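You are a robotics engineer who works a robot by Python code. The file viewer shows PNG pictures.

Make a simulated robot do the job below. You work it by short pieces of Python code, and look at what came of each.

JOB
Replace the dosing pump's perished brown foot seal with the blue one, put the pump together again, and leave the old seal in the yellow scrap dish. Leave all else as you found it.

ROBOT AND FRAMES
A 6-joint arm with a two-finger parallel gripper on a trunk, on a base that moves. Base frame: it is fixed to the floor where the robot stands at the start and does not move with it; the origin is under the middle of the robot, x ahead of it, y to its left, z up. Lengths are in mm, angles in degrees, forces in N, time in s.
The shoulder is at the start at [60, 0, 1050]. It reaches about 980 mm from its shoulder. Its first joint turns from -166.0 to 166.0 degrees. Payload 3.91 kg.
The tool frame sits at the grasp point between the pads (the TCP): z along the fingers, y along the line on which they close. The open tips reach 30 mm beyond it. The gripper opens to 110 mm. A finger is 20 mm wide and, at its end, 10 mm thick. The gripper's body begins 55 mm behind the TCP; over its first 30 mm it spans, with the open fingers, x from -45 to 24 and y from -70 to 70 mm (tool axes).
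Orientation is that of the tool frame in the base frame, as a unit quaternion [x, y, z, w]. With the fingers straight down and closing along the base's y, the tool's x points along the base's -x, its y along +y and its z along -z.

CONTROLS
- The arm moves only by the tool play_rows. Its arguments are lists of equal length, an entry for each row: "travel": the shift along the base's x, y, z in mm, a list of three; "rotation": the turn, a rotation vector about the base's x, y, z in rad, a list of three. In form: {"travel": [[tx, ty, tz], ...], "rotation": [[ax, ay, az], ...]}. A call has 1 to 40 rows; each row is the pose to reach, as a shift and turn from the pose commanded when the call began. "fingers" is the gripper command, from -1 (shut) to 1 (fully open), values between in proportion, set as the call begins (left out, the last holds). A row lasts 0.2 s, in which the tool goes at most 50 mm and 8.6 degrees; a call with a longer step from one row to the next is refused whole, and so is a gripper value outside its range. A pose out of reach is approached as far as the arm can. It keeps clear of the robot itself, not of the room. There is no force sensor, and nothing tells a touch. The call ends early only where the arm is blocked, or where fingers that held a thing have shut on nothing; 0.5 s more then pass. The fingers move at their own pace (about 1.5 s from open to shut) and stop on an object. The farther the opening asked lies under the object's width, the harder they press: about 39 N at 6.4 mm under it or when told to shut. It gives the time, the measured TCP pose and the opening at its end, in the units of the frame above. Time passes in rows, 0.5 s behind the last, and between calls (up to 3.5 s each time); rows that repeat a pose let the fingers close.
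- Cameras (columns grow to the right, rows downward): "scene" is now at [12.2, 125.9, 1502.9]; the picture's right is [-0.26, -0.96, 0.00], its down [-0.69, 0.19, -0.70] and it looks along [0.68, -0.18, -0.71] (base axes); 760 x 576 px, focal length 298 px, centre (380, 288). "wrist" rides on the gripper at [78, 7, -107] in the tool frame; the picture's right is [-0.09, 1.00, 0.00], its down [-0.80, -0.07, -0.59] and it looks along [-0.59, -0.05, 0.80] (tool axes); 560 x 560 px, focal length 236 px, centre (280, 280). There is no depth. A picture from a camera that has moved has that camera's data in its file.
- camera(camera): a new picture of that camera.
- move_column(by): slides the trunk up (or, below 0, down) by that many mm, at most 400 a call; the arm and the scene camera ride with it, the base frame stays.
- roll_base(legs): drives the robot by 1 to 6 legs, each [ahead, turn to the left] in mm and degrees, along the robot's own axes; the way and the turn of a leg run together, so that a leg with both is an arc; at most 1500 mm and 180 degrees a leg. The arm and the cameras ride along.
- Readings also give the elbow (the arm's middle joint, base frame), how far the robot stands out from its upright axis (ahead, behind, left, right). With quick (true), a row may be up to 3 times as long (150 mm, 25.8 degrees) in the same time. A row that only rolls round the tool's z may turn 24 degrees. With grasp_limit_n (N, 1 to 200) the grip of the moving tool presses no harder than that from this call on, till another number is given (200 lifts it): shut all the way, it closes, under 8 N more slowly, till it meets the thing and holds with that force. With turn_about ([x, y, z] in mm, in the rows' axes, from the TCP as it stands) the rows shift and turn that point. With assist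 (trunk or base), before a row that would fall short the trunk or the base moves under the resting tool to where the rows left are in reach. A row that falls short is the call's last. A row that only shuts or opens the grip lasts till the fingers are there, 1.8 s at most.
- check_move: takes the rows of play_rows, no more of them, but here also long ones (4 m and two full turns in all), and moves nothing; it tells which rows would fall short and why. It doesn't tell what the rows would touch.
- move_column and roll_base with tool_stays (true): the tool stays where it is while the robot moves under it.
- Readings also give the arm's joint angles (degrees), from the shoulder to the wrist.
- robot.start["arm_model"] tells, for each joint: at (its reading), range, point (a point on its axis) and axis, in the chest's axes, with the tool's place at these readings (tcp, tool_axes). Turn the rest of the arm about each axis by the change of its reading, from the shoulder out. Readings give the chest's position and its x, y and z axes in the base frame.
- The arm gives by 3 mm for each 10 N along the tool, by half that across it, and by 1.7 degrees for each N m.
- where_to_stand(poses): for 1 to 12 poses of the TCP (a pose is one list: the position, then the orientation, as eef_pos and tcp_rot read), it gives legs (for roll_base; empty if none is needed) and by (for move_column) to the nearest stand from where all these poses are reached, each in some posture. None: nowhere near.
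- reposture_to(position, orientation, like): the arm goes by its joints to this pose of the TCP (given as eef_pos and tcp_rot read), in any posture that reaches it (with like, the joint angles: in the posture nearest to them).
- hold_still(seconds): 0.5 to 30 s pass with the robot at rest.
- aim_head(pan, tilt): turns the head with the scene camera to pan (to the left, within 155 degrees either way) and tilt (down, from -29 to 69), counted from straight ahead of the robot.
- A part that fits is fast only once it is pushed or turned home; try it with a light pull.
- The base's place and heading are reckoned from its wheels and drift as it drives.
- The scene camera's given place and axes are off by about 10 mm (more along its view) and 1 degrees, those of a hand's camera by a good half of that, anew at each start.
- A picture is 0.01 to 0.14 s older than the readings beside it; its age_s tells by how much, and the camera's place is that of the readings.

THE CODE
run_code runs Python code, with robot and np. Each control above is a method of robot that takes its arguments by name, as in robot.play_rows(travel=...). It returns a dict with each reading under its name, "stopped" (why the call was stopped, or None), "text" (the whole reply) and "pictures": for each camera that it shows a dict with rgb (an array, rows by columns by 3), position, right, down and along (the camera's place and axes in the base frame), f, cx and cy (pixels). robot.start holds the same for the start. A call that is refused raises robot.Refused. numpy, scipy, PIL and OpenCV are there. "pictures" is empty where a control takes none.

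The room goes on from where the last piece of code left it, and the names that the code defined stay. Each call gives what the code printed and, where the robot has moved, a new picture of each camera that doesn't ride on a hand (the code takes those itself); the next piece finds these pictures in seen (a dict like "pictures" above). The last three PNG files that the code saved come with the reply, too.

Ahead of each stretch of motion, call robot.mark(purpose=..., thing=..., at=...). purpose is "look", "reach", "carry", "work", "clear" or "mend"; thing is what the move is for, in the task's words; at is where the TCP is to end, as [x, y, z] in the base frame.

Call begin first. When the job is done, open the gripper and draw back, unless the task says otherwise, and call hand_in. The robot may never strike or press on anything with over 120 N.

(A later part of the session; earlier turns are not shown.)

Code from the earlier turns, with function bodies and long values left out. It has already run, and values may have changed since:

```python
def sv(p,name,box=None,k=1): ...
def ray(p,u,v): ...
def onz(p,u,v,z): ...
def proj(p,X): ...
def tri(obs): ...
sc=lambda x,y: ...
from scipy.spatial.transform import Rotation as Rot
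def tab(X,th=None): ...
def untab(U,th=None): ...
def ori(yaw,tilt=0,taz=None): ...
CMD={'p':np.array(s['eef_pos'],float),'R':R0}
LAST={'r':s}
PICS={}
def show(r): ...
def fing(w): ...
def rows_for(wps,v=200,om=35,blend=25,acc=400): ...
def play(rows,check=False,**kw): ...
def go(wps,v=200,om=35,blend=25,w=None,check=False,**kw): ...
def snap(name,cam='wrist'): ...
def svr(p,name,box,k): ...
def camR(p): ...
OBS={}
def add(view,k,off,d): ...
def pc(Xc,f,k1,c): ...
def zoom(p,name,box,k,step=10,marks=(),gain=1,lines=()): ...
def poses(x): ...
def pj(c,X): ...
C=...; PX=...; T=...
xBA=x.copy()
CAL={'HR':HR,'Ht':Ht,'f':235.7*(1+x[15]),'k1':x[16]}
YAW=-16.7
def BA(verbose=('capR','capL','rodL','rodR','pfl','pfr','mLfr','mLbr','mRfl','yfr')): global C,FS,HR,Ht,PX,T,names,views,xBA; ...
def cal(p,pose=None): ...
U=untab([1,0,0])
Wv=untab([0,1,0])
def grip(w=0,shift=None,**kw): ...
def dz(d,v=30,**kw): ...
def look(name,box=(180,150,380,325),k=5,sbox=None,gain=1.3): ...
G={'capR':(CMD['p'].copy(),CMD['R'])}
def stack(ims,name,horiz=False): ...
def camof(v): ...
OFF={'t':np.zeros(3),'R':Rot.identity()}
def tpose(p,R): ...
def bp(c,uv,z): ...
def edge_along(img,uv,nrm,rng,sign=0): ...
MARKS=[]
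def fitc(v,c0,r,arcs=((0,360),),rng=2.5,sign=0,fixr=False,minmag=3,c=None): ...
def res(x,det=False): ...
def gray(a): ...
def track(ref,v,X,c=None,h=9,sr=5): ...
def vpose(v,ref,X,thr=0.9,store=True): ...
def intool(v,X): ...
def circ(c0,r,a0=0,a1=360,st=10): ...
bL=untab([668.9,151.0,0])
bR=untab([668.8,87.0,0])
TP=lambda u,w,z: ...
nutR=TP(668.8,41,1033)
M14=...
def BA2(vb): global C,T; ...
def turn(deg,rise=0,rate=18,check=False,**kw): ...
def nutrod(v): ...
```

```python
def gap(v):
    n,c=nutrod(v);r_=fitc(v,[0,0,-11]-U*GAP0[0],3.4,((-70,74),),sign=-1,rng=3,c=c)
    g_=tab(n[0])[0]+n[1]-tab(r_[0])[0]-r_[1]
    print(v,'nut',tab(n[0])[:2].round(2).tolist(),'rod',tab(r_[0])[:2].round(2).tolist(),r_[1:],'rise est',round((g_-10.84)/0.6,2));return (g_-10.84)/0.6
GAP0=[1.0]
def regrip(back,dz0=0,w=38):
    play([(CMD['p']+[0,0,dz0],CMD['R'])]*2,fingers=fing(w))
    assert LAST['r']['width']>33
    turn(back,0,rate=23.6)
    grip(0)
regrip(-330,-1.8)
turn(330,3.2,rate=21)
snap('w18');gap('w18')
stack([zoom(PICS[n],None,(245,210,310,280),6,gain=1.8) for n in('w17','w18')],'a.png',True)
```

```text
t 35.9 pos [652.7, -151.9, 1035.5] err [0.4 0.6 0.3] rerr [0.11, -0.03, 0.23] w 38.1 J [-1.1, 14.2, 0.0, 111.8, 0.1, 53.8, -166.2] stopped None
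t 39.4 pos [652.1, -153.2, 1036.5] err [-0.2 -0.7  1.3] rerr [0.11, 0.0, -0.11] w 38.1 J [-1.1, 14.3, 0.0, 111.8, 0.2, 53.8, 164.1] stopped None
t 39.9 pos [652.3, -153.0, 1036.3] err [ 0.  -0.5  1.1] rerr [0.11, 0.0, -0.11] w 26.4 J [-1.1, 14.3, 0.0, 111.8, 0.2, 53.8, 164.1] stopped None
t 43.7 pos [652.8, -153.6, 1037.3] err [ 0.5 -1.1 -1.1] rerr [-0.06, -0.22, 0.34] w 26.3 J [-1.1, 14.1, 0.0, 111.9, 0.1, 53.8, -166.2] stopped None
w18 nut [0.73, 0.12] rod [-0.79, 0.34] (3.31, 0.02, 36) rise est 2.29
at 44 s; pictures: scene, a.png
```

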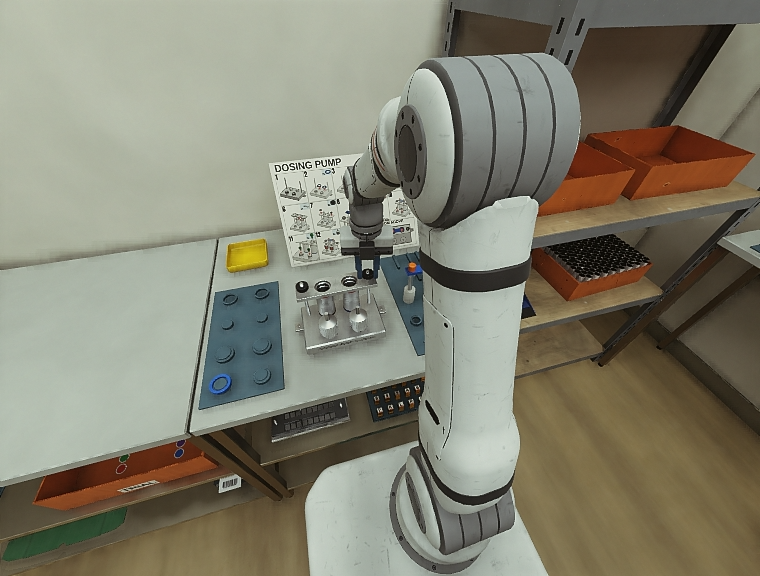

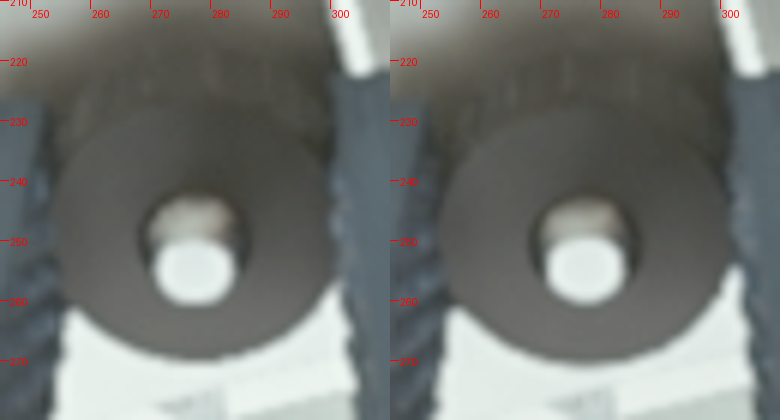

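```python
nst=2
for i in range(2):
    regrip(-330,-2.05)
    turn(330,3.2,rate=21);nst+=1
    v='wR%d'%nst;snap(v);GAP0[0]=0.69*nst-0.5;g_=gap(v)
    if abs(g_-1.146*nst)>0.9: break
stack([zoom(PICS[n],None,(245,210,310,280),6,gain=1.8) for n in['w18']+['wR%d'%k for k in range(3,nst+1)]],'a.png',True)
```

```text
t 44.5 pos [650.9, -152.7, 1037.9] err [-1.4 -0.2  1.5] rerr [-0.06, -0.22, 0.34] w 37.6 J [-1.1, 14.0, 0.0, 111.9, 0.1, 53.9, -166.2] stopped None
t 48.0 pos [651.5, -152.5, 1038.0] err [-0.8  0.   1.6] rerr [0.11, -0.34, -0.0] w 37.6 J [-1.1, 14.1, 0.0, 111.8, 0.2, 54.0, 164.1] stopped None
t 48.7 pos [651.5, -152.3, 1037.6] err [-0.8  0.2  1.2] rerr [0.11, -0.23, -0.0] w 26.3 J [-1.1, 14.1, 0.0, 111.8, 0.2, 54.0, 164.1] stopped None
t 52.6 pos [652.5, -152.3, 1039.0] err [ 0.2  0.2 -0.6] rerr [0.08, -0.14, 0.34] w 26.3 J [-1.1, 14.0, 0.0, 111.8, 0.2, 54.1, -166.3] stopped None
wR3 nut [0.13, 0.16] rod [-2.02, 0.46] (3.31, 0.02, 36) rise est 3.34
t 53.2 pos [652.4, -152.5, 1038.8] err [0.1 0.  1.3] rerr [0.08, -0.14, 0.45] w 38.5 J [-1.1, 13.9, 0.0, 111.8, 0.1, 54.2, -166.3] stopped None
t 56.6 pos [653.2, -153.7, 1038.4] err [ 0.9 -1.2  0.9] rerr [0.23, 0.11, -0.11] w 38.5 J [-1.1, 14.2, 0.0, 111.4, 0.0, 54.4, 164.2] stopped None
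t 57.4 pos [652.3, -152.6, 1038.6] err [ 0.  -0.1  1.1] rerr [0.11, 0.11, -0.11] w 25.2 J [-1.1, 14.3, 0.0, 111.4, 0.1, 54.4, 164.0] stopped None
t 61.2 pos [652.9, -153.3, 1038.5] err [ 0.6 -0.8 -2.2] rerr [-0.33, 0.09, 0.2] w 25.2 J [-1.3, 14.0, 0.0, 111.6, -0.4, 54.4, -165.6] stopped None
wR4 nut [0.79, 0.25] rod [-2.03, 0.58] (3.31, 0.03, 36) rise est 4.44
at 61 s; pictures: scene, a.png
```

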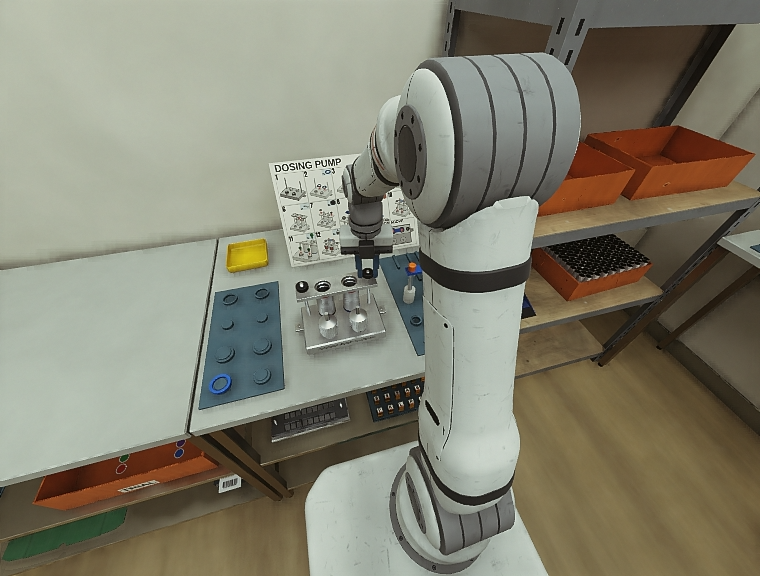

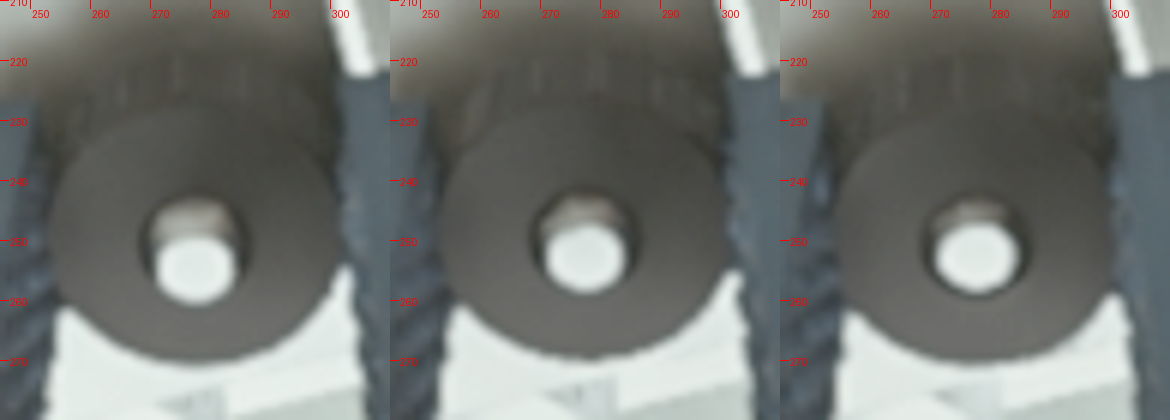

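```python
def holez(v):
    """hand's height over its command, from the plate's two bores"""
    c=camof(v);o=[]
    for b in (bL,bR):
        try: f_=fitc(v,b+[0,0,1001],19.1,ARC,sign=1,rng=3.5,fixr=True,c=c);o.append(tab(f_[0])[:2])
        except Exception as e: o.append(np.array([np.nan]*2))
    return np.array(o)
ARC=((20,200),)
for v in('w17','w18','wR3','wR4'): print(v,holez(v).round(2).tolist())
for i in range(3):
    regrip(-330,-2.05)
    turn(330,3.2,rate=23.6);nst+=1
    v='wR%d'%nst;snap(v);GAP0[0]=0.69*nst-0.5;g_=gap(v);print(v,holez(v).round(2).tolist())
    if abs(g_-1.12*nst)>0.9: break
stack([zoom(PICS[n],None,(245,210,310,280),5,gain=1.8) for n in['wR%d'%k for k in range(4,nst+1)]],'a.png',True)
```

```text
w17 [[668.14, 153.86], [668.35, 88.86]]
w18 [[667.65, 154.05], [667.89, 89.01]]
wR3 [[668.18, 153.47], [668.28, 88.65]]
wR4 [[666.9, 154.72], [667.49, 89.22]]
t 61.9 pos [652.2, -153.5, 1040.5] err [-0.1 -1.   1.8] rerr [-0.33, 0.09, 0.2] w 37.9 J [-1.4, 13.9, 0.0, 111.6, -0.4, 54.5, -165.6] stopped None
t 65.3 pos [653.2, -152.9, 1039.6] err [ 0.9 -0.4  0.9] rerr [0.34, 0.0, -0.23] w 37.9 J [-1.0, 14.1, 0.0, 111.4, 0.3, 54.6, 164.1] stopped None
t 66.1 pos [653.4, -152.7, 1039.4] err [ 1.1 -0.2  0.7] rerr [-0.23, 0.11, -0.23] w 26.6 J [-1.3, 14.2, 0.0, 111.3, -0.3, 54.7, 164.6] stopped None
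t 69.5 pos [651.9, -152.8, 1041.5] err [-0.4 -0.3 -0.4] rerr [-0.25, -0.05, -0.02] w 26.6 J [-1.3, 13.8, 0.0, 111.3, -0.4, 54.8, -165.6] stopped None
wR5 nut [0.61, 0.16] rod [-3.92, 0.68] (3.27, 0.02, 36) rise est 7.38
wR5 [[668.16, 152.84], [668.47, 87.96]]
at 70 s; pictures: scene, a.png
```

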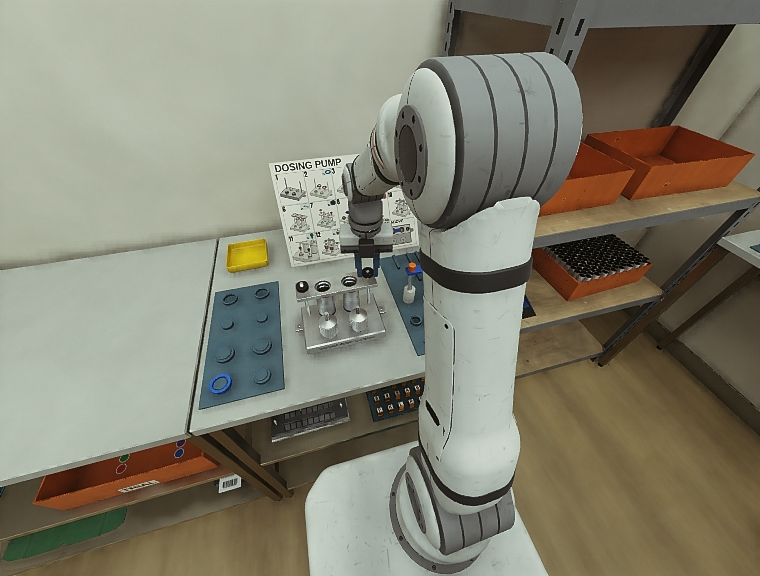

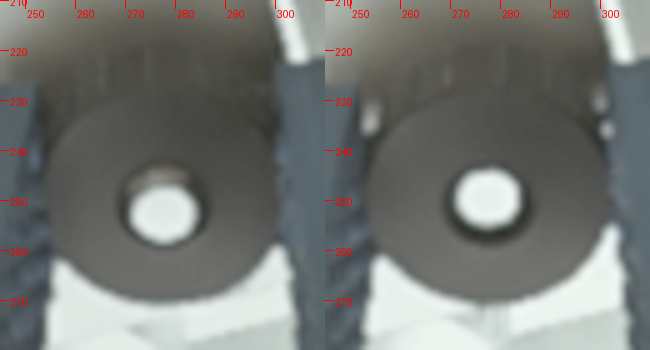

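```python
G['nutRfree']=(CMD['p'].copy(),CMD['R'])
pk=TP(530,-92,915.3)
robot.mark(purpose='carry',thing='right black nut (to the right mat)',at=pk.tolist())
p0=CMD['p'].copy()
go([(p0+[0,0,32],None,40),(TP(545,-80,1040),ori(85),130),(pk+[0,0,50],ori(YAW+90),130),(pk+[0,0,10],None,100),(pk,None,25)],blend=30,om=40)
p=look('w19',(130,130,430,325),3)
```

```text
t 73.9 pos [480.0, -241.0, 920.7] err [-1.2 -0.6  5.4] rerr [0.09, 0.07, 0.12] w 26.6 J [21.5, 13.7, 0.0, 137.5, 0.3, 28.9, -112.2] stopped None
at 74 s; pictures: scene, a.png
```

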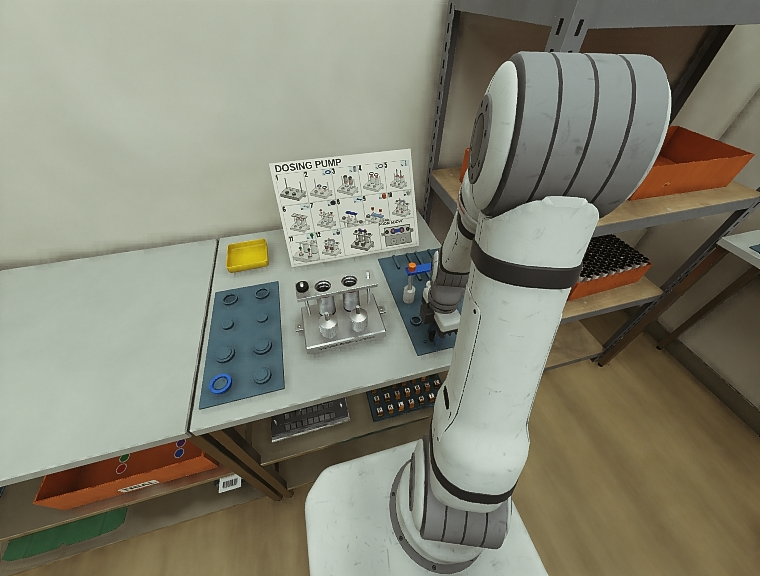

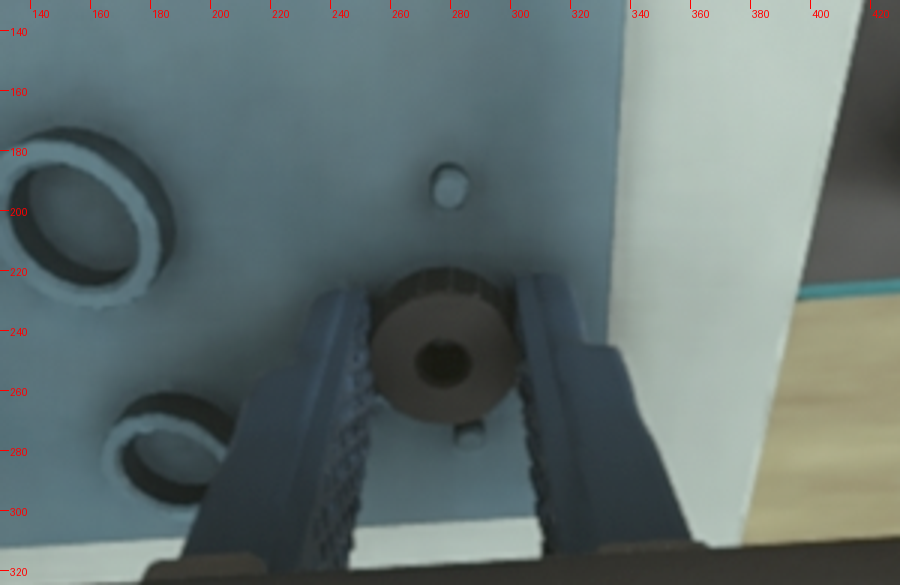

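```python
p=PICS['w19'];Rt=Rot.from_quat(p['q']);c=(p['eef']+Rt.apply(CAL['Ht']),Rt*CAL['HR'],CAL['f'],CAL['k1'],[280,280])
for z in (885,889,893,897):
    a,b=tab(bp(c,(280,192.7),z)),tab(bp(c,(286.5,275),z));a2,b2=tab(bp(c,(156,206),z)),tab(bp(c,(187.5,284),z));print(z,a,b,a2,b2,'edge',tab(bp(c,(336,180),z)),tab(bp(c,(280,304),z)))
print([tab(PX[n]) for n in('peg2','peg1','cup2','cup1','mRfl')])
print(nutrod('w19')[0],nutrod('wR5')[0])
zoom(p,'a.png',(0,0,560,330),3,step=20,gain=1.3)
```

```text
885 [ 525.3 -118.3  885. ] [525.7 -62.6 885. ] [ 596.1 -117.   885. ] [596.4 -60.7 885. ] edge [ 495.1 -122.2  885. ] [532.6 -36.  885. ]
889 [ 525.2 -119.4  889. ] [525.6 -65.5 889. ] [ 593.8 -118.2  889. ] [594.1 -63.7 889. ] edge [ 495.9 -123.3  889. ] [532.2 -39.7 889. ]
893 [ 525.  -120.6  893. ] [525.4 -68.3 893. ] [ 591.6 -119.4  893. ] [591.9 -66.6 893. ] edge [ 496.7 -124.3  893. ] [531.9 -43.4 893. ]
897 [ 524.9 -121.8  897. ] [525.3 -71.2 897. ] [ 589.3 -120.7  897. ] [589.6 -69.5 897. ] edge [ 497.5 -125.4  897. ] [531.5 -47.  897. ]
[array([ 526.6, -118.5,  890.3]), array([526.3, -66.2, 889.2]), array([ 590.5, -119.7,  892.9]), array([590.5, -66.4, 892.5]), array([496.6, -36.7, 882.7])]
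(array([  1.1,  -0.1, -18.5]), 14.0, 0.09, 19) (array([  0.6,  -0. , -18.5]), 14.0, 0.06, 26)
at 74 s; pictures: a.png
```

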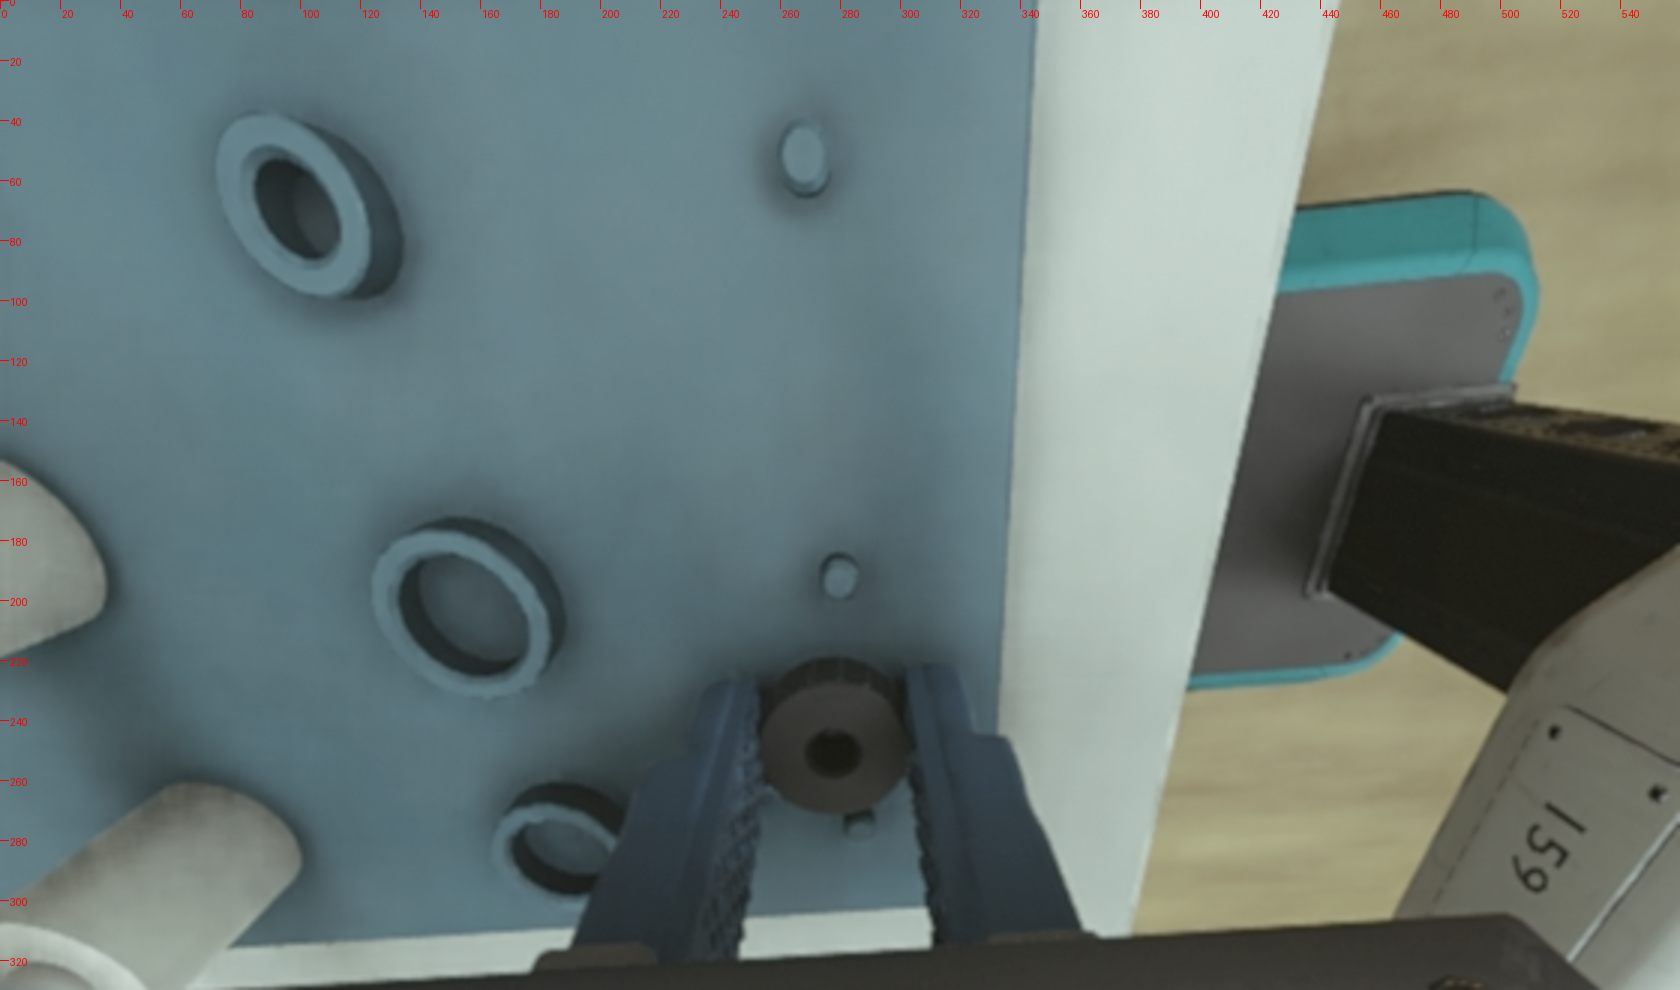

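```python
robot.mark(purpose='clear',thing='right black nut',at=(pk+[0,0,50]).tolist())
dz(4,v=25)
grip(44)
G['nutRpark']=(CMD['p'].copy(),CMD['R']);snap('w20')
nutL=TP(669.2,198.0,1034)
robot.mark(purpose='reach',thing='left black nut',at=nutL.tolist())
wps=[(CMD['p']+[0,0,35],None,100),(TP(540,-50,1060),ori(5),180),(TP(650,170,1085),ori(-135),180),(nutL+[0,0,32],ori(-162),120),(nutL,None,50)]
try: go(wps,om=95,w=46)
except robot.Refused as e:
    print(e);go(wps,om=40,w=46)
p=snap('w21');zoom(p,'a.png',(0,0,560,340),3,step=20)
```

```text
t 74.8 pos [479.7, -240.9, 919.4] err [-1.5 -0.5  0.1] rerr [0.18, 0.14, 0.12] w 26.6 J [21.5, 13.4, 0.0, 137.5, 0.1, 29.1, -112.0] stopped None
t 75.6 pos [481.1, -241.4, 920.7] err [-0.1 -1.   1.4] rerr [0.18, 0.14, 0.12] w 43.6 J [21.5, 13.3, 0.0, 137.5, 0.1, 29.3, -112.0] stopped None
row 3 steps farther than a row can; nothing moved
t 83.3 pos [698.4, -2.1, 1034.8] err [0.5 0.6 0.8] rerr [-0.04, 0.23, 0.19] w 46.7 J [-20.1, 18.1, 0.0, 106.5, 0.0, 55.6, 165.0] stopped None
at 83 s; pictures: scene, a.png
```

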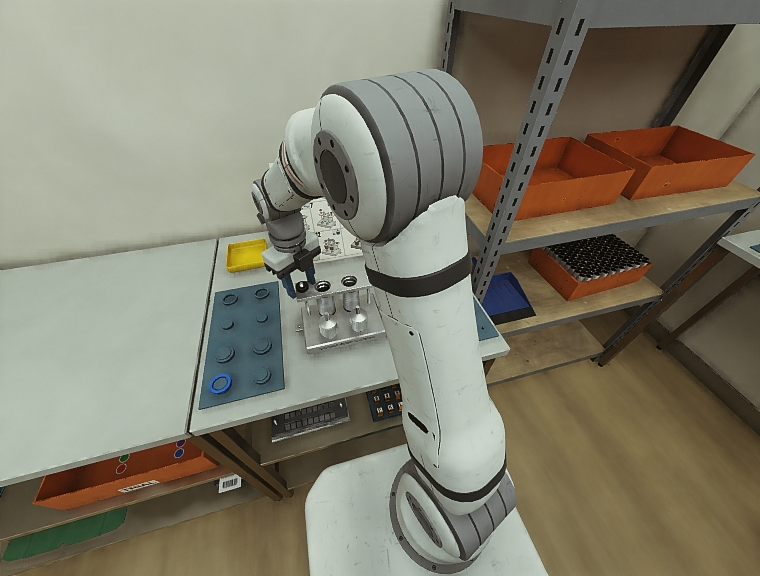

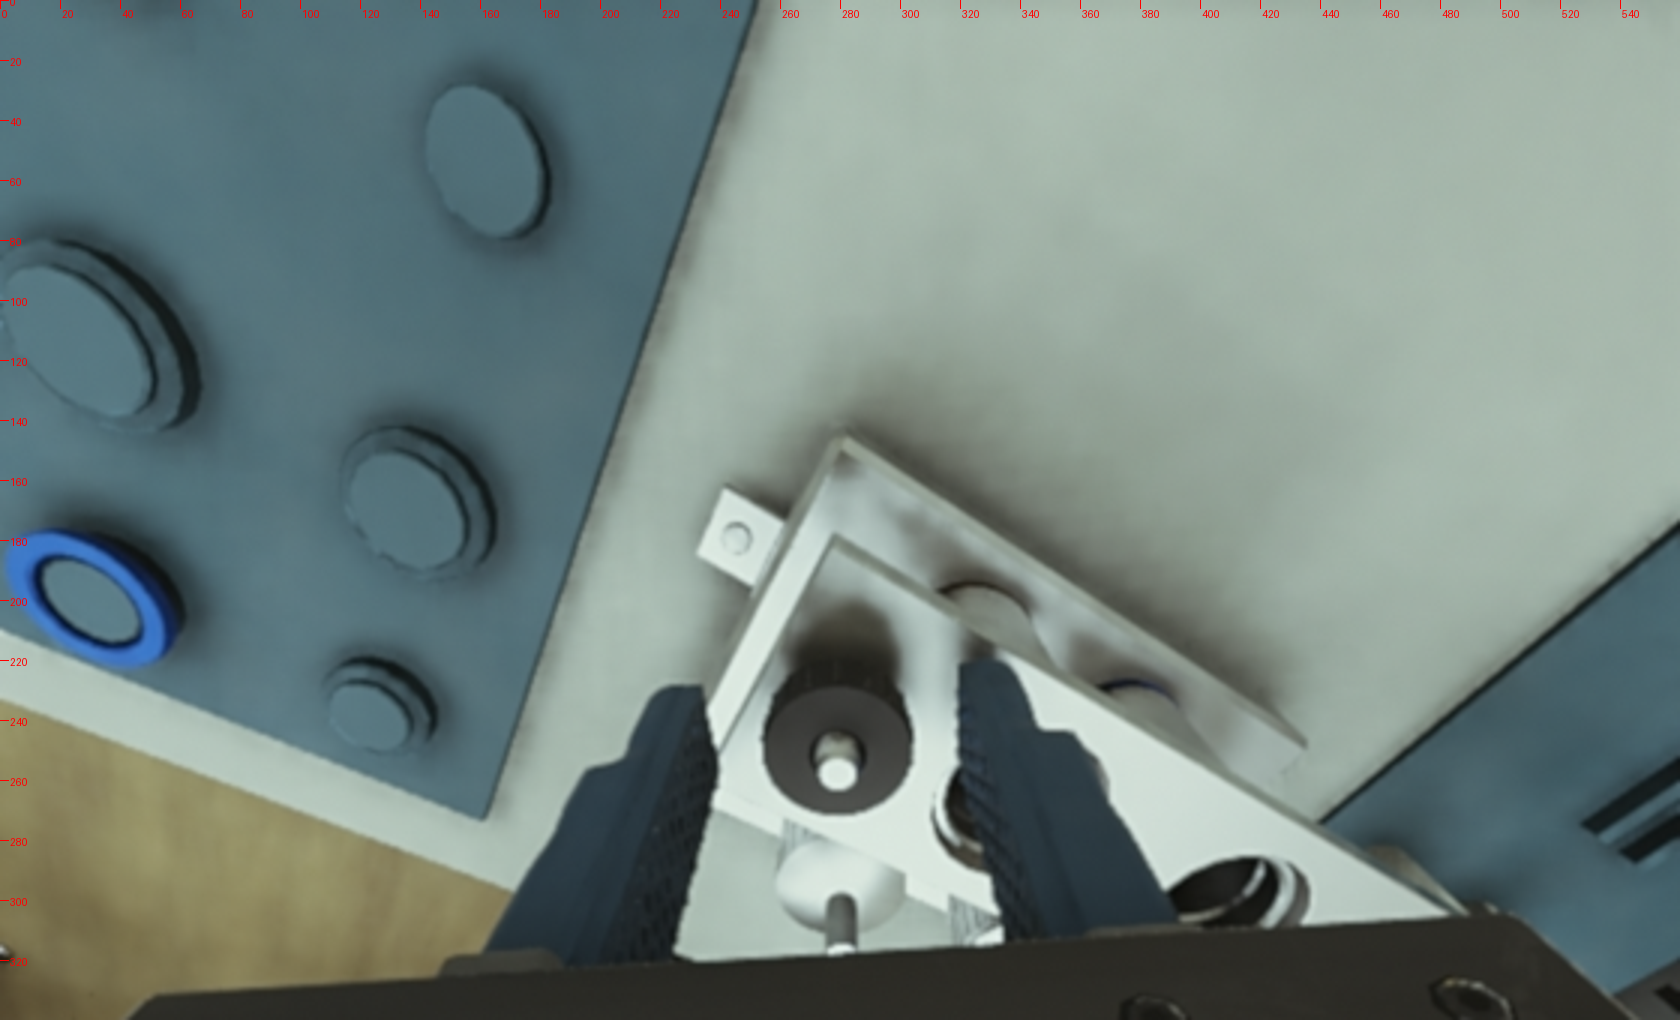

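```python
n,c=nutrod('w21');o=tab(n[0]);print(o,n[1:])
sh=CMD['R'].apply([-o[0],o[1],0]);print(sh);assert np.linalg.norm(sh)<2.5
robot.mark(purpose='work',thing='left black nut (unscrew)',at=(nutL+[0,0,8]).tolist())
play([(CMD['p']+sh*0.7,CMD['R'])]*4,fingers=-1)
G['nutL']=(CMD['p'].copy(),CMD['R']);snap('wL0');GAP0[0]=0;g0=gap('wL0')
nst=0
for i in range(5):
    if i: regrip(-330,-2.05)
    turn(330,3.2,rate=23.6);nst+=1
    v='wL%d'%nst;snap(v);GAP0[0]=0.69*nst-0.3;g_=gap(v)-g0
    if abs(g_-1.12*nst)>0.9: break
stack([zoom(PICS[n],None,(250,210,305,280),4,gain=1.8) for n in['wL%d'%k for k in range(0,nst+1)]],'a.png',True)
```

```text
[  1.3   1.  -18.5] (14.0, 0.04, 26)
[-0.9 -1.3  0. ]
t 84.9 pos [697.0, -3.5, 1033.9] err [-0.2  0.1 -0.1] rerr [-0.04, 0.23, 0.19] w 26.2 J [-20.0, 18.0, 0.0, 106.6, -0.1, 55.5, 164.9] stopped None
wL0 nut [0.66, 0.11] rod [0.57, 0.17] (3.39, 0.03, 36) rise est -0.23
t 88.3 pos [697.9, -3.5, 1035.0] err [ 0.7  0.1 -2.2] rerr [0.23, -0.02, 0.07] w 26.2 J [-19.8, 17.8, 0.0, 106.7, 0.3, 55.5, -165.3] stopped None
wL1 nut [0.68, 0.11] rod [-0.1, 0.22] (3.36, 0.02, 36) rise est 0.97
t 89.4 pos [696.4, -2.9, 1036.8] err [-0.8  0.7  1.6] rerr [-0.16, -0.44, 0.07] w 38.3 J [-19.9, 17.6, 0.0, 106.8, -0.1, 55.2, -165.1] stopped None
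t 92.8 pos [697.5, -5.3, 1037.2] err [ 0.3 -1.7  2. ] rerr [-0.13, 0.1, -0.05] w 38.3 J [-19.8, 17.8, 0.0, 106.5, -0.1, 55.8, 165.0] stopped None
t 93.5 pos [697.4, -3.9, 1037.2] err [ 0.2 -0.3  2. ] rerr [-0.13, 0.1, -0.05] w 25.3 J [-19.9, 17.8, 0.0, 106.5, 0.0, 55.8, 164.9] stopped None
t 96.9 pos [697.9, -4.0, 1037.3] err [ 0.7 -0.4 -1.1] rerr [-0.22, 0.14, 0.18] w 25.3 J [-20.0, 17.7, 0.0, 106.5, -0.2, 55.9, -165.1] stopped None
wL2 nut [-0.42, 0.23] rod [-1.82, 0.44] (3.33, 0.01, 36) rise est 2.04
t 97.9 pos [698.2, -4.0, 1037.0] err [ 1.  -0.4  0.7] rerr [-0.1, 0.13, 0.18] w 38.1 J [-20.0, 17.8, 0.0, 106.4, -0.1, 55.9, -165.1] stopped None
t 101.4 pos [696.3, -2.9, 1038.3] err [-0.9  0.7  2. ] rerr [-0.06, -0.36, 0.06] w 38.1 J [-20.0, 17.5, 0.0, 106.8, -0.2, 55.4, 165.0] stopped None
t 102.2 pos [696.1, -3.7, 1038.1] err [-1.1 -0.1  1.8] rerr [0.05, -0.34, 0.19] w 26.6 J [-19.9, 17.5, 0.0, 106.9, -0.1, 55.3, 164.8] stopped None
t 105.9 pos [696.2, -2.8, 1037.7] err [-1.   0.8 -1.8] rerr [-0.11, 0.01, 0.41] w 26.6 J [-20.0, 17.5, 0.0, 106.6, -0.1, 55.9, -165.4] stopped None
wL3 nut [-1.23, 0.15] rod [-3.29, 0.51] (3.34, 0.02, 36) rise est 3.14
t 106.7 pos [697.0, -3.4, 1039.0] err [-0.2  0.2  1.5] rerr [-0.11, 0.01, -0.17] w 37.6 J [-19.9, 17.6, 0.0, 106.4, -0.1, 56.1, -165.0] stopped None
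t 110.1 pos [696.8, -3.2, 1039.0] err [-0.4  0.4  1.5] rerr [0.21, 0.15, -0.17] w 37.6 J [-19.8, 17.6, 0.0, 106.3, 0.2, 56.1, 164.8] stopped None
t 111.0 pos [697.0, -3.1, 1038.9] err [-0.2  0.5  1.4] rerr [-0.08, -0.24, -0.17] w 26.4 J [-19.9, 17.5, 0.0, 106.5, -0.1, 55.8, 165.1] stopped None
t 114.4 pos [697.4, -4.7, 1039.8] err [ 0.2 -1.1 -0.9] rerr [-0.24, -0.09, 0.18] w 26.4 J [-19.9, 17.4, 0.0, 106.4, -0.2, 56.0, -165.1] stopped None
wL4 nut [-0.45, 0.21] rod [-3.14, 0.6] (3.32, 0.02, 36) rise est 4.21
t 115.2 pos [695.8, -6.1, 1038.3] err [-1.4 -2.5 -0.3] rerr [-0.24, -0.09, 0.29] w 38.3 J [-19.9, 17.5, 0.0, 106.6, -0.2, 55.8, -165.3] stopped None
t 118.7 pos [696.6, -4.6, 1040.3] err [-0.6 -1.   1.7] rerr [0.24, -0.08, -0.05] w 38.3 J [-19.7, 17.5, 0.0, 106.3, 0.3, 56.1, 164.6] stopped None
t 119.4 pos [697.1, -3.7, 1038.9] err [-0.1 -0.1  0.3] rerr [0.36, -0.06, -0.05] w 25.0 J [-19.7, 17.6, 0.0, 106.3, 0.4, 56.1, 164.6] stopped None
t 122.9 pos [696.7, -3.8, 1042.1] err [-0.5 -0.2  0.3] rerr [-0.24, -0.09, 0.07] w 25.0 J [-19.9, 17.3, 0.0, 106.2, -0.2, 56.5, -165.0] stopped None
wL5 nut [-0.21, 0.28] rod [-4.7, 0.35] (3.14, 0.02, 36) rise est 7.52
at 123 s; pictures: scene, a.png
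```

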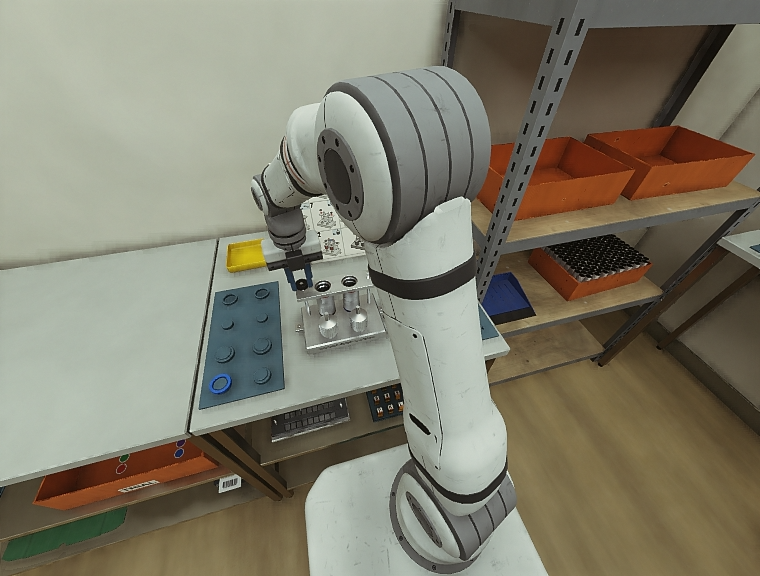

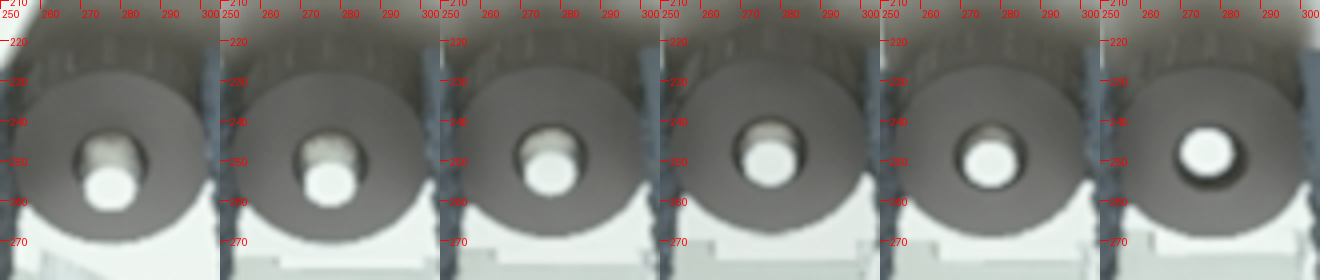

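```python
G['nutLfree']=(CMD['p'].copy(),CMD['R'])
pk=TP(667,363,920)
robot.mark(purpose='carry',thing='left black nut (to the left mat)',at=pk.tolist())
p0=CMD['p'].copy()
go([(p0+[0,0,32],None,40),(TP(667,340,1055),ori(135),140),(pk+[0,0,60],ori(118.3),130),(pk+[0,0,10],None,100),(pk,None,25)],blend=30,om=40)
p=snap('w22');zoom(p,'a.png',(0,0,560,330),2,step=20,gain=1.2)
```

```text
t 127.0 pos [744.6, 155.1, 920.2] err [ 1.4 -0.9  0.2] rerr [-0.2, 0.12, -0.15] w 24.9 J [-36.1, 36.0, 0.0, 97.0, -0.3, 47.0, -98.9] stopped None
at 127 s; pictures: scene, a.png
```

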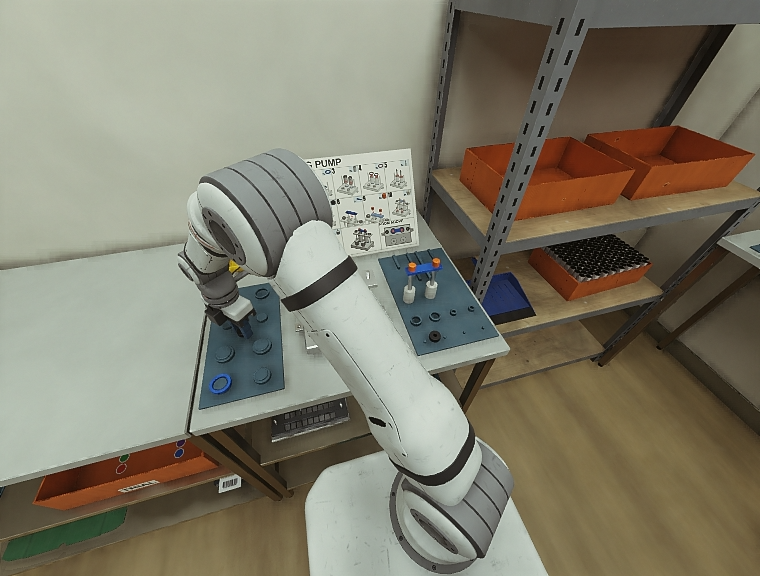

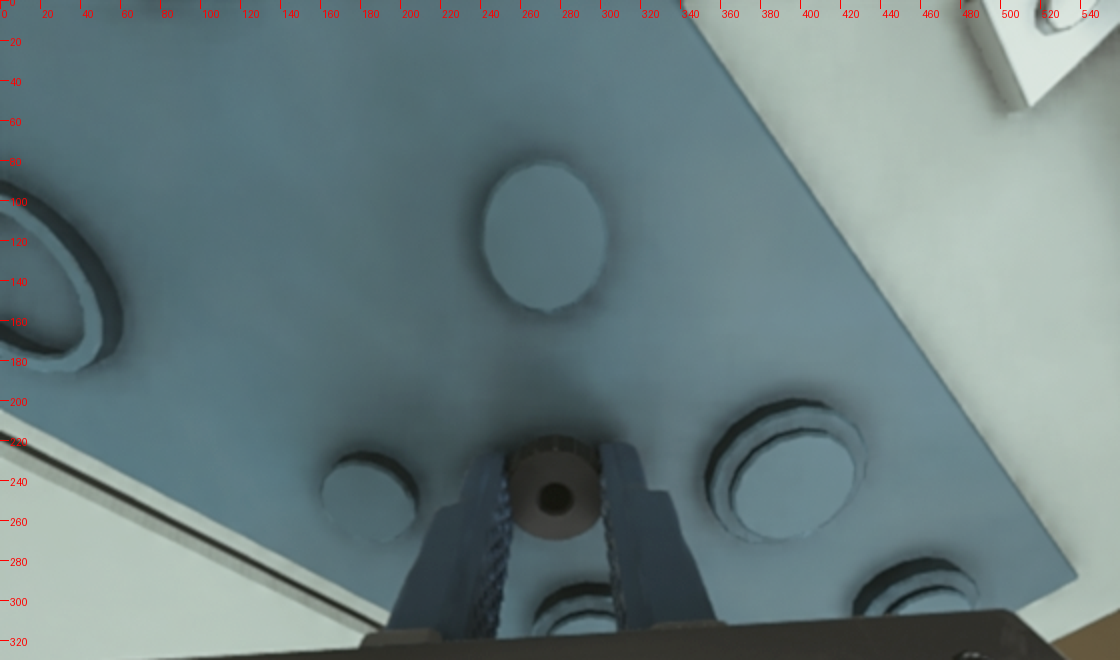

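```python
robot.mark(purpose='clear',thing='left black nut',at=(pk+[0,0,50]).tolist())
play([(CMD['p']+[0,0,-1.5],CMD['R'])]*2)
grip(42)
G['nutLpark']=(CMD['p'].copy(),CMD['R']);snap('w23');print(nutrod('w22')[0],nutrod('w23')[0])
YR=YAW+90
pl=TP(668.7,119.3,1017)
robot.mark(purpose='reach',thing='top plate',at=pl.tolist())
go([(CMD['p']+[0,0,60],None,120),(TP(668,300,1082),ori(100),180),(pl+[0,0,65],ori(YR),170),(pl+[0,0,25],None,120),(pl,None,60)],om=40,w=76,blend=30)
p=snap('w24');zoom(p,'a.png',(0,0,560,330),3,step=20,gain=1.0)
b=bp(C['w14'],(1421/3,146/3),886);print('rail',tab(b),[tab(bp(C['w14'],(1446/3,136/3),z)) for z in (890,892,894,896)])
```

```text
t 127.5 pos [743.4, 155.4, 920.4] err [ 0.2 -0.6  1.9] rerr [-0.2, 0.12, -0.15] w 24.9 J [-36.2, 36.1, 0.0, 97.2, -0.3, 46.8, -98.8] stopped None
t 128.3 pos [743.6, 155.4, 920.1] err [ 0.4 -0.6  1.6] rerr [-0.2, 0.12, -0.15] w 42.0 J [-36.2, 36.1, 0.0, 97.1, -0.3, 46.8, -98.8] stopped None
(array([  0.2,   0.1, -18.5]), 14.0, 0.06, 26) (array([  0.3,   0.3, -18.5]), 14.0, 0.09, 26)
t 132.0 pos [675.8, -77.4, 1018.3] err [1.  0.5 1.3] rerr [-0.21, 0.28, 0.28] w 75.9 J [-10.9, 16.8, 0.0, 111.3, -0.1, 52.2, -79.5] stopped None
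rail [794.1 -82.5 886. ] [array([795.9, -85. , 890. ]), array([795.3, -83.9, 892. ]), array([794.8, -82.8, 894. ]), array([794.3, -81.6, 896. ])]
at 132 s; pictures: scene, a.png
```

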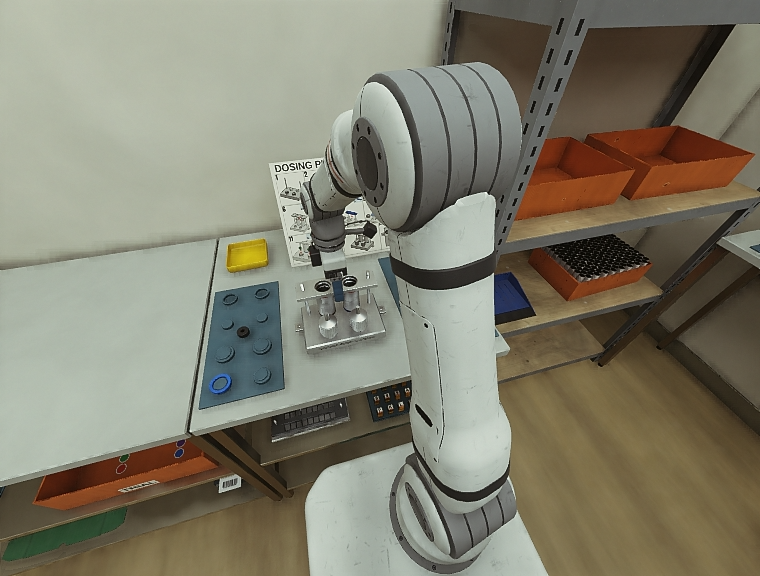

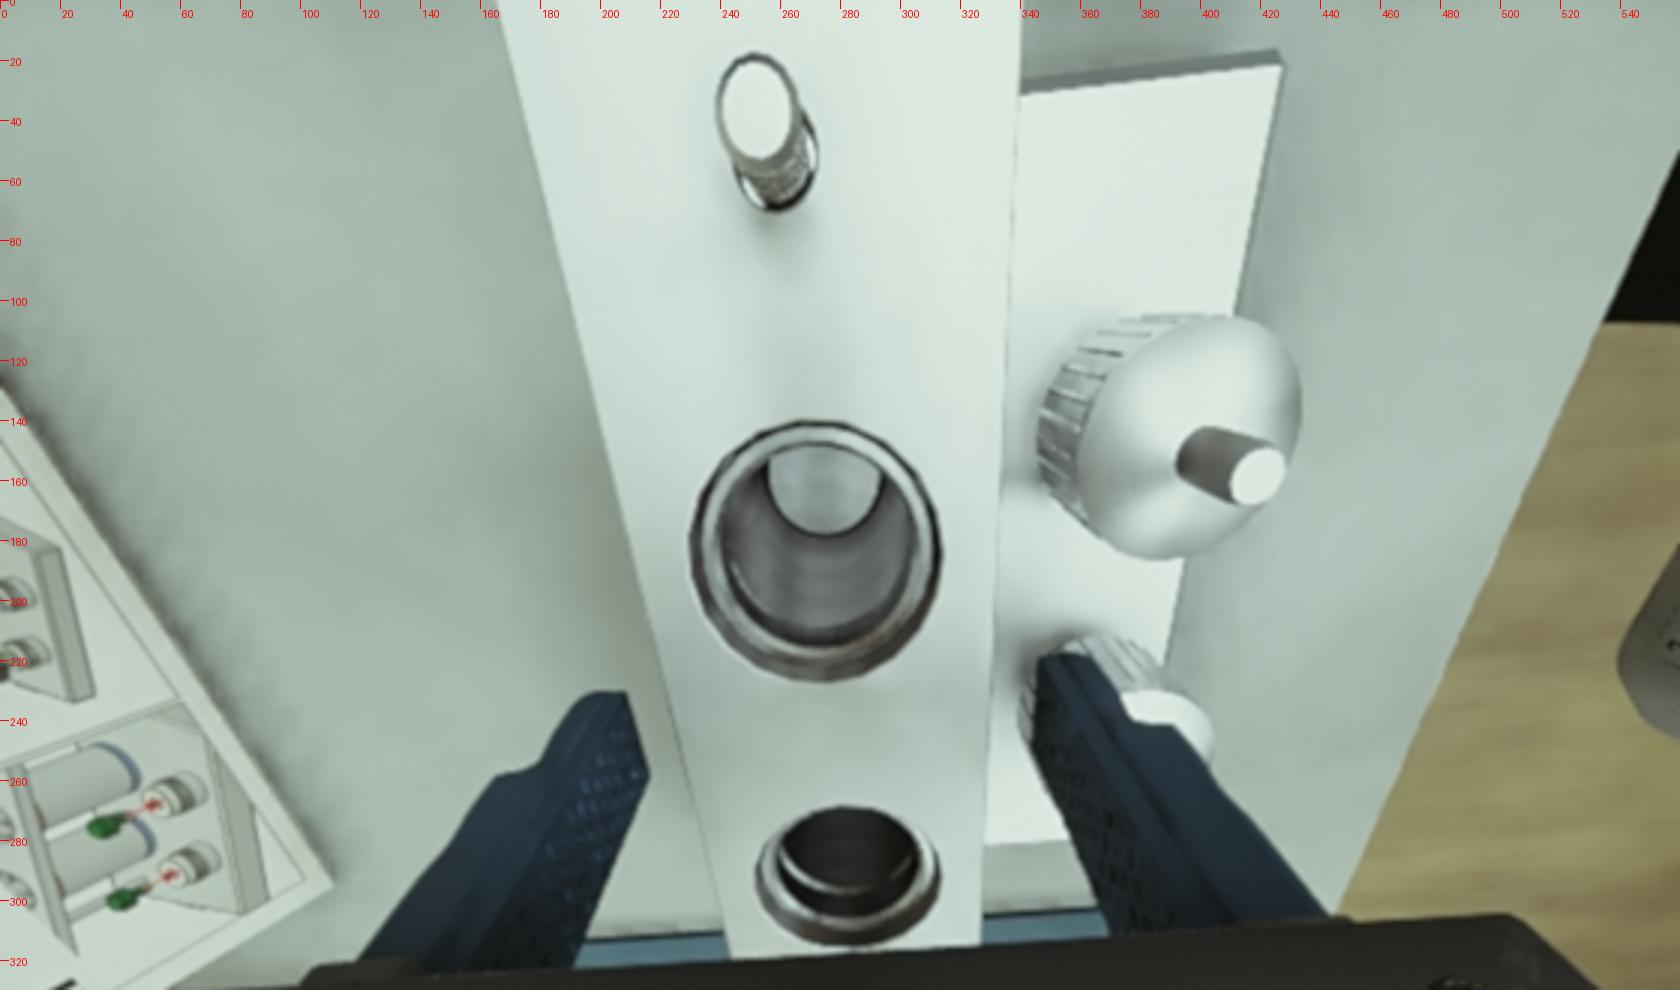

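```python
def vcam(v):
    """camera for the commanded pose of picture v (no offsets): results are in command coordinates"""
    t,q=PICS[v]['cmd'];Rt=Rot.from_quat(q);return (t+Rt.apply(CAL['Ht']),Rt*CAL['HR'],CAL['f'],CAL['k1'],[280,280])
def plateholes(v,dzp=-17):
    t=PICS[v]['cmd'][0];c=vcam(v);o=[]
    for w_,arcs in((-32.2,((0,360),)),(32.2,((130,410),))):
        f_=fitc(v,t+w_*Wv+[0,0,dzp],19.1,arcs,sign=1,rng=2.5,c=c);o.append(tab(f_[0]-t));print(v,tab(f_[0]-t).round(2).tolist(),f_[1:])
    return np.array(o)
MARKS.clear();o=plateholes('w24');du=o[:,0].mean();dy=-np.degrees((o[1,0]-o[0,0])/64.4);print(du,dy);assert abs(du)<2 and abs(dy)<1.5
robot.mark(purpose='work',thing='top plate (lift off the tie rods)',at=(pl+[0,0,45]).tolist())
play([(CMD['p']+0.7*du*U,Rot.from_euler('z',dy*0.7,degrees=True)*CMD['R'])]*4,fingers=-1)
G['plate']=(CMD['p'].copy(),CMD['R']);snap('w25');plateholes('w25')
dz(40,v=30)
p=snap('w26');MARKS.clear();plateholes('w26')
stack([zoom(PICS[n],None,(170,0,370,325),3,step=20,marks=MARKS if n=='w26' else ()) for n in('w25','w26')],'a.png',True)
zoom(snap('s26','scene'),'b.png',(285,235,395,345),8,gain=1.2)
```

```text
w24 [-0.79, -33.1, -17.0] (19.46, 0.07, 90)
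w24 [-0.33, 31.64, -17.0] (19.38, 0.12, 62)
-0.5585484792660722 -0.40635259237583155
t 133.8 pos [674.6, -78.5, 1018.5] err [ 0.2 -0.7  1.5] rerr [-0.09, 0.5, -0.01] w 55.6 J [-10.9, 16.7, 0.0, 111.5, -0.1, 52.2, -79.1] stopped None
w25 [-0.45, -32.02, -17.0] (19.52, 0.06, 89)
w25 [-0.05, 33.03, -17.0] (19.41, 0.08, 66)
t 136.5 pos [674.0, -77.7, 1058.7] err [-0.4  0.1  1.7] rerr [-0.09, 0.5, -0.01] w 55.6 J [-10.9, 13.9, 0.0, 108.4, -0.1, 58.1, -79.2] stopped None
w26 [-0.53, -32.03, -17.0] (19.56, 0.06, 90)
w26 [-0.27, 32.97, -17.0] (19.65, 0.11, 69)
at 136 s; pictures: scene, a.png, b.png
```

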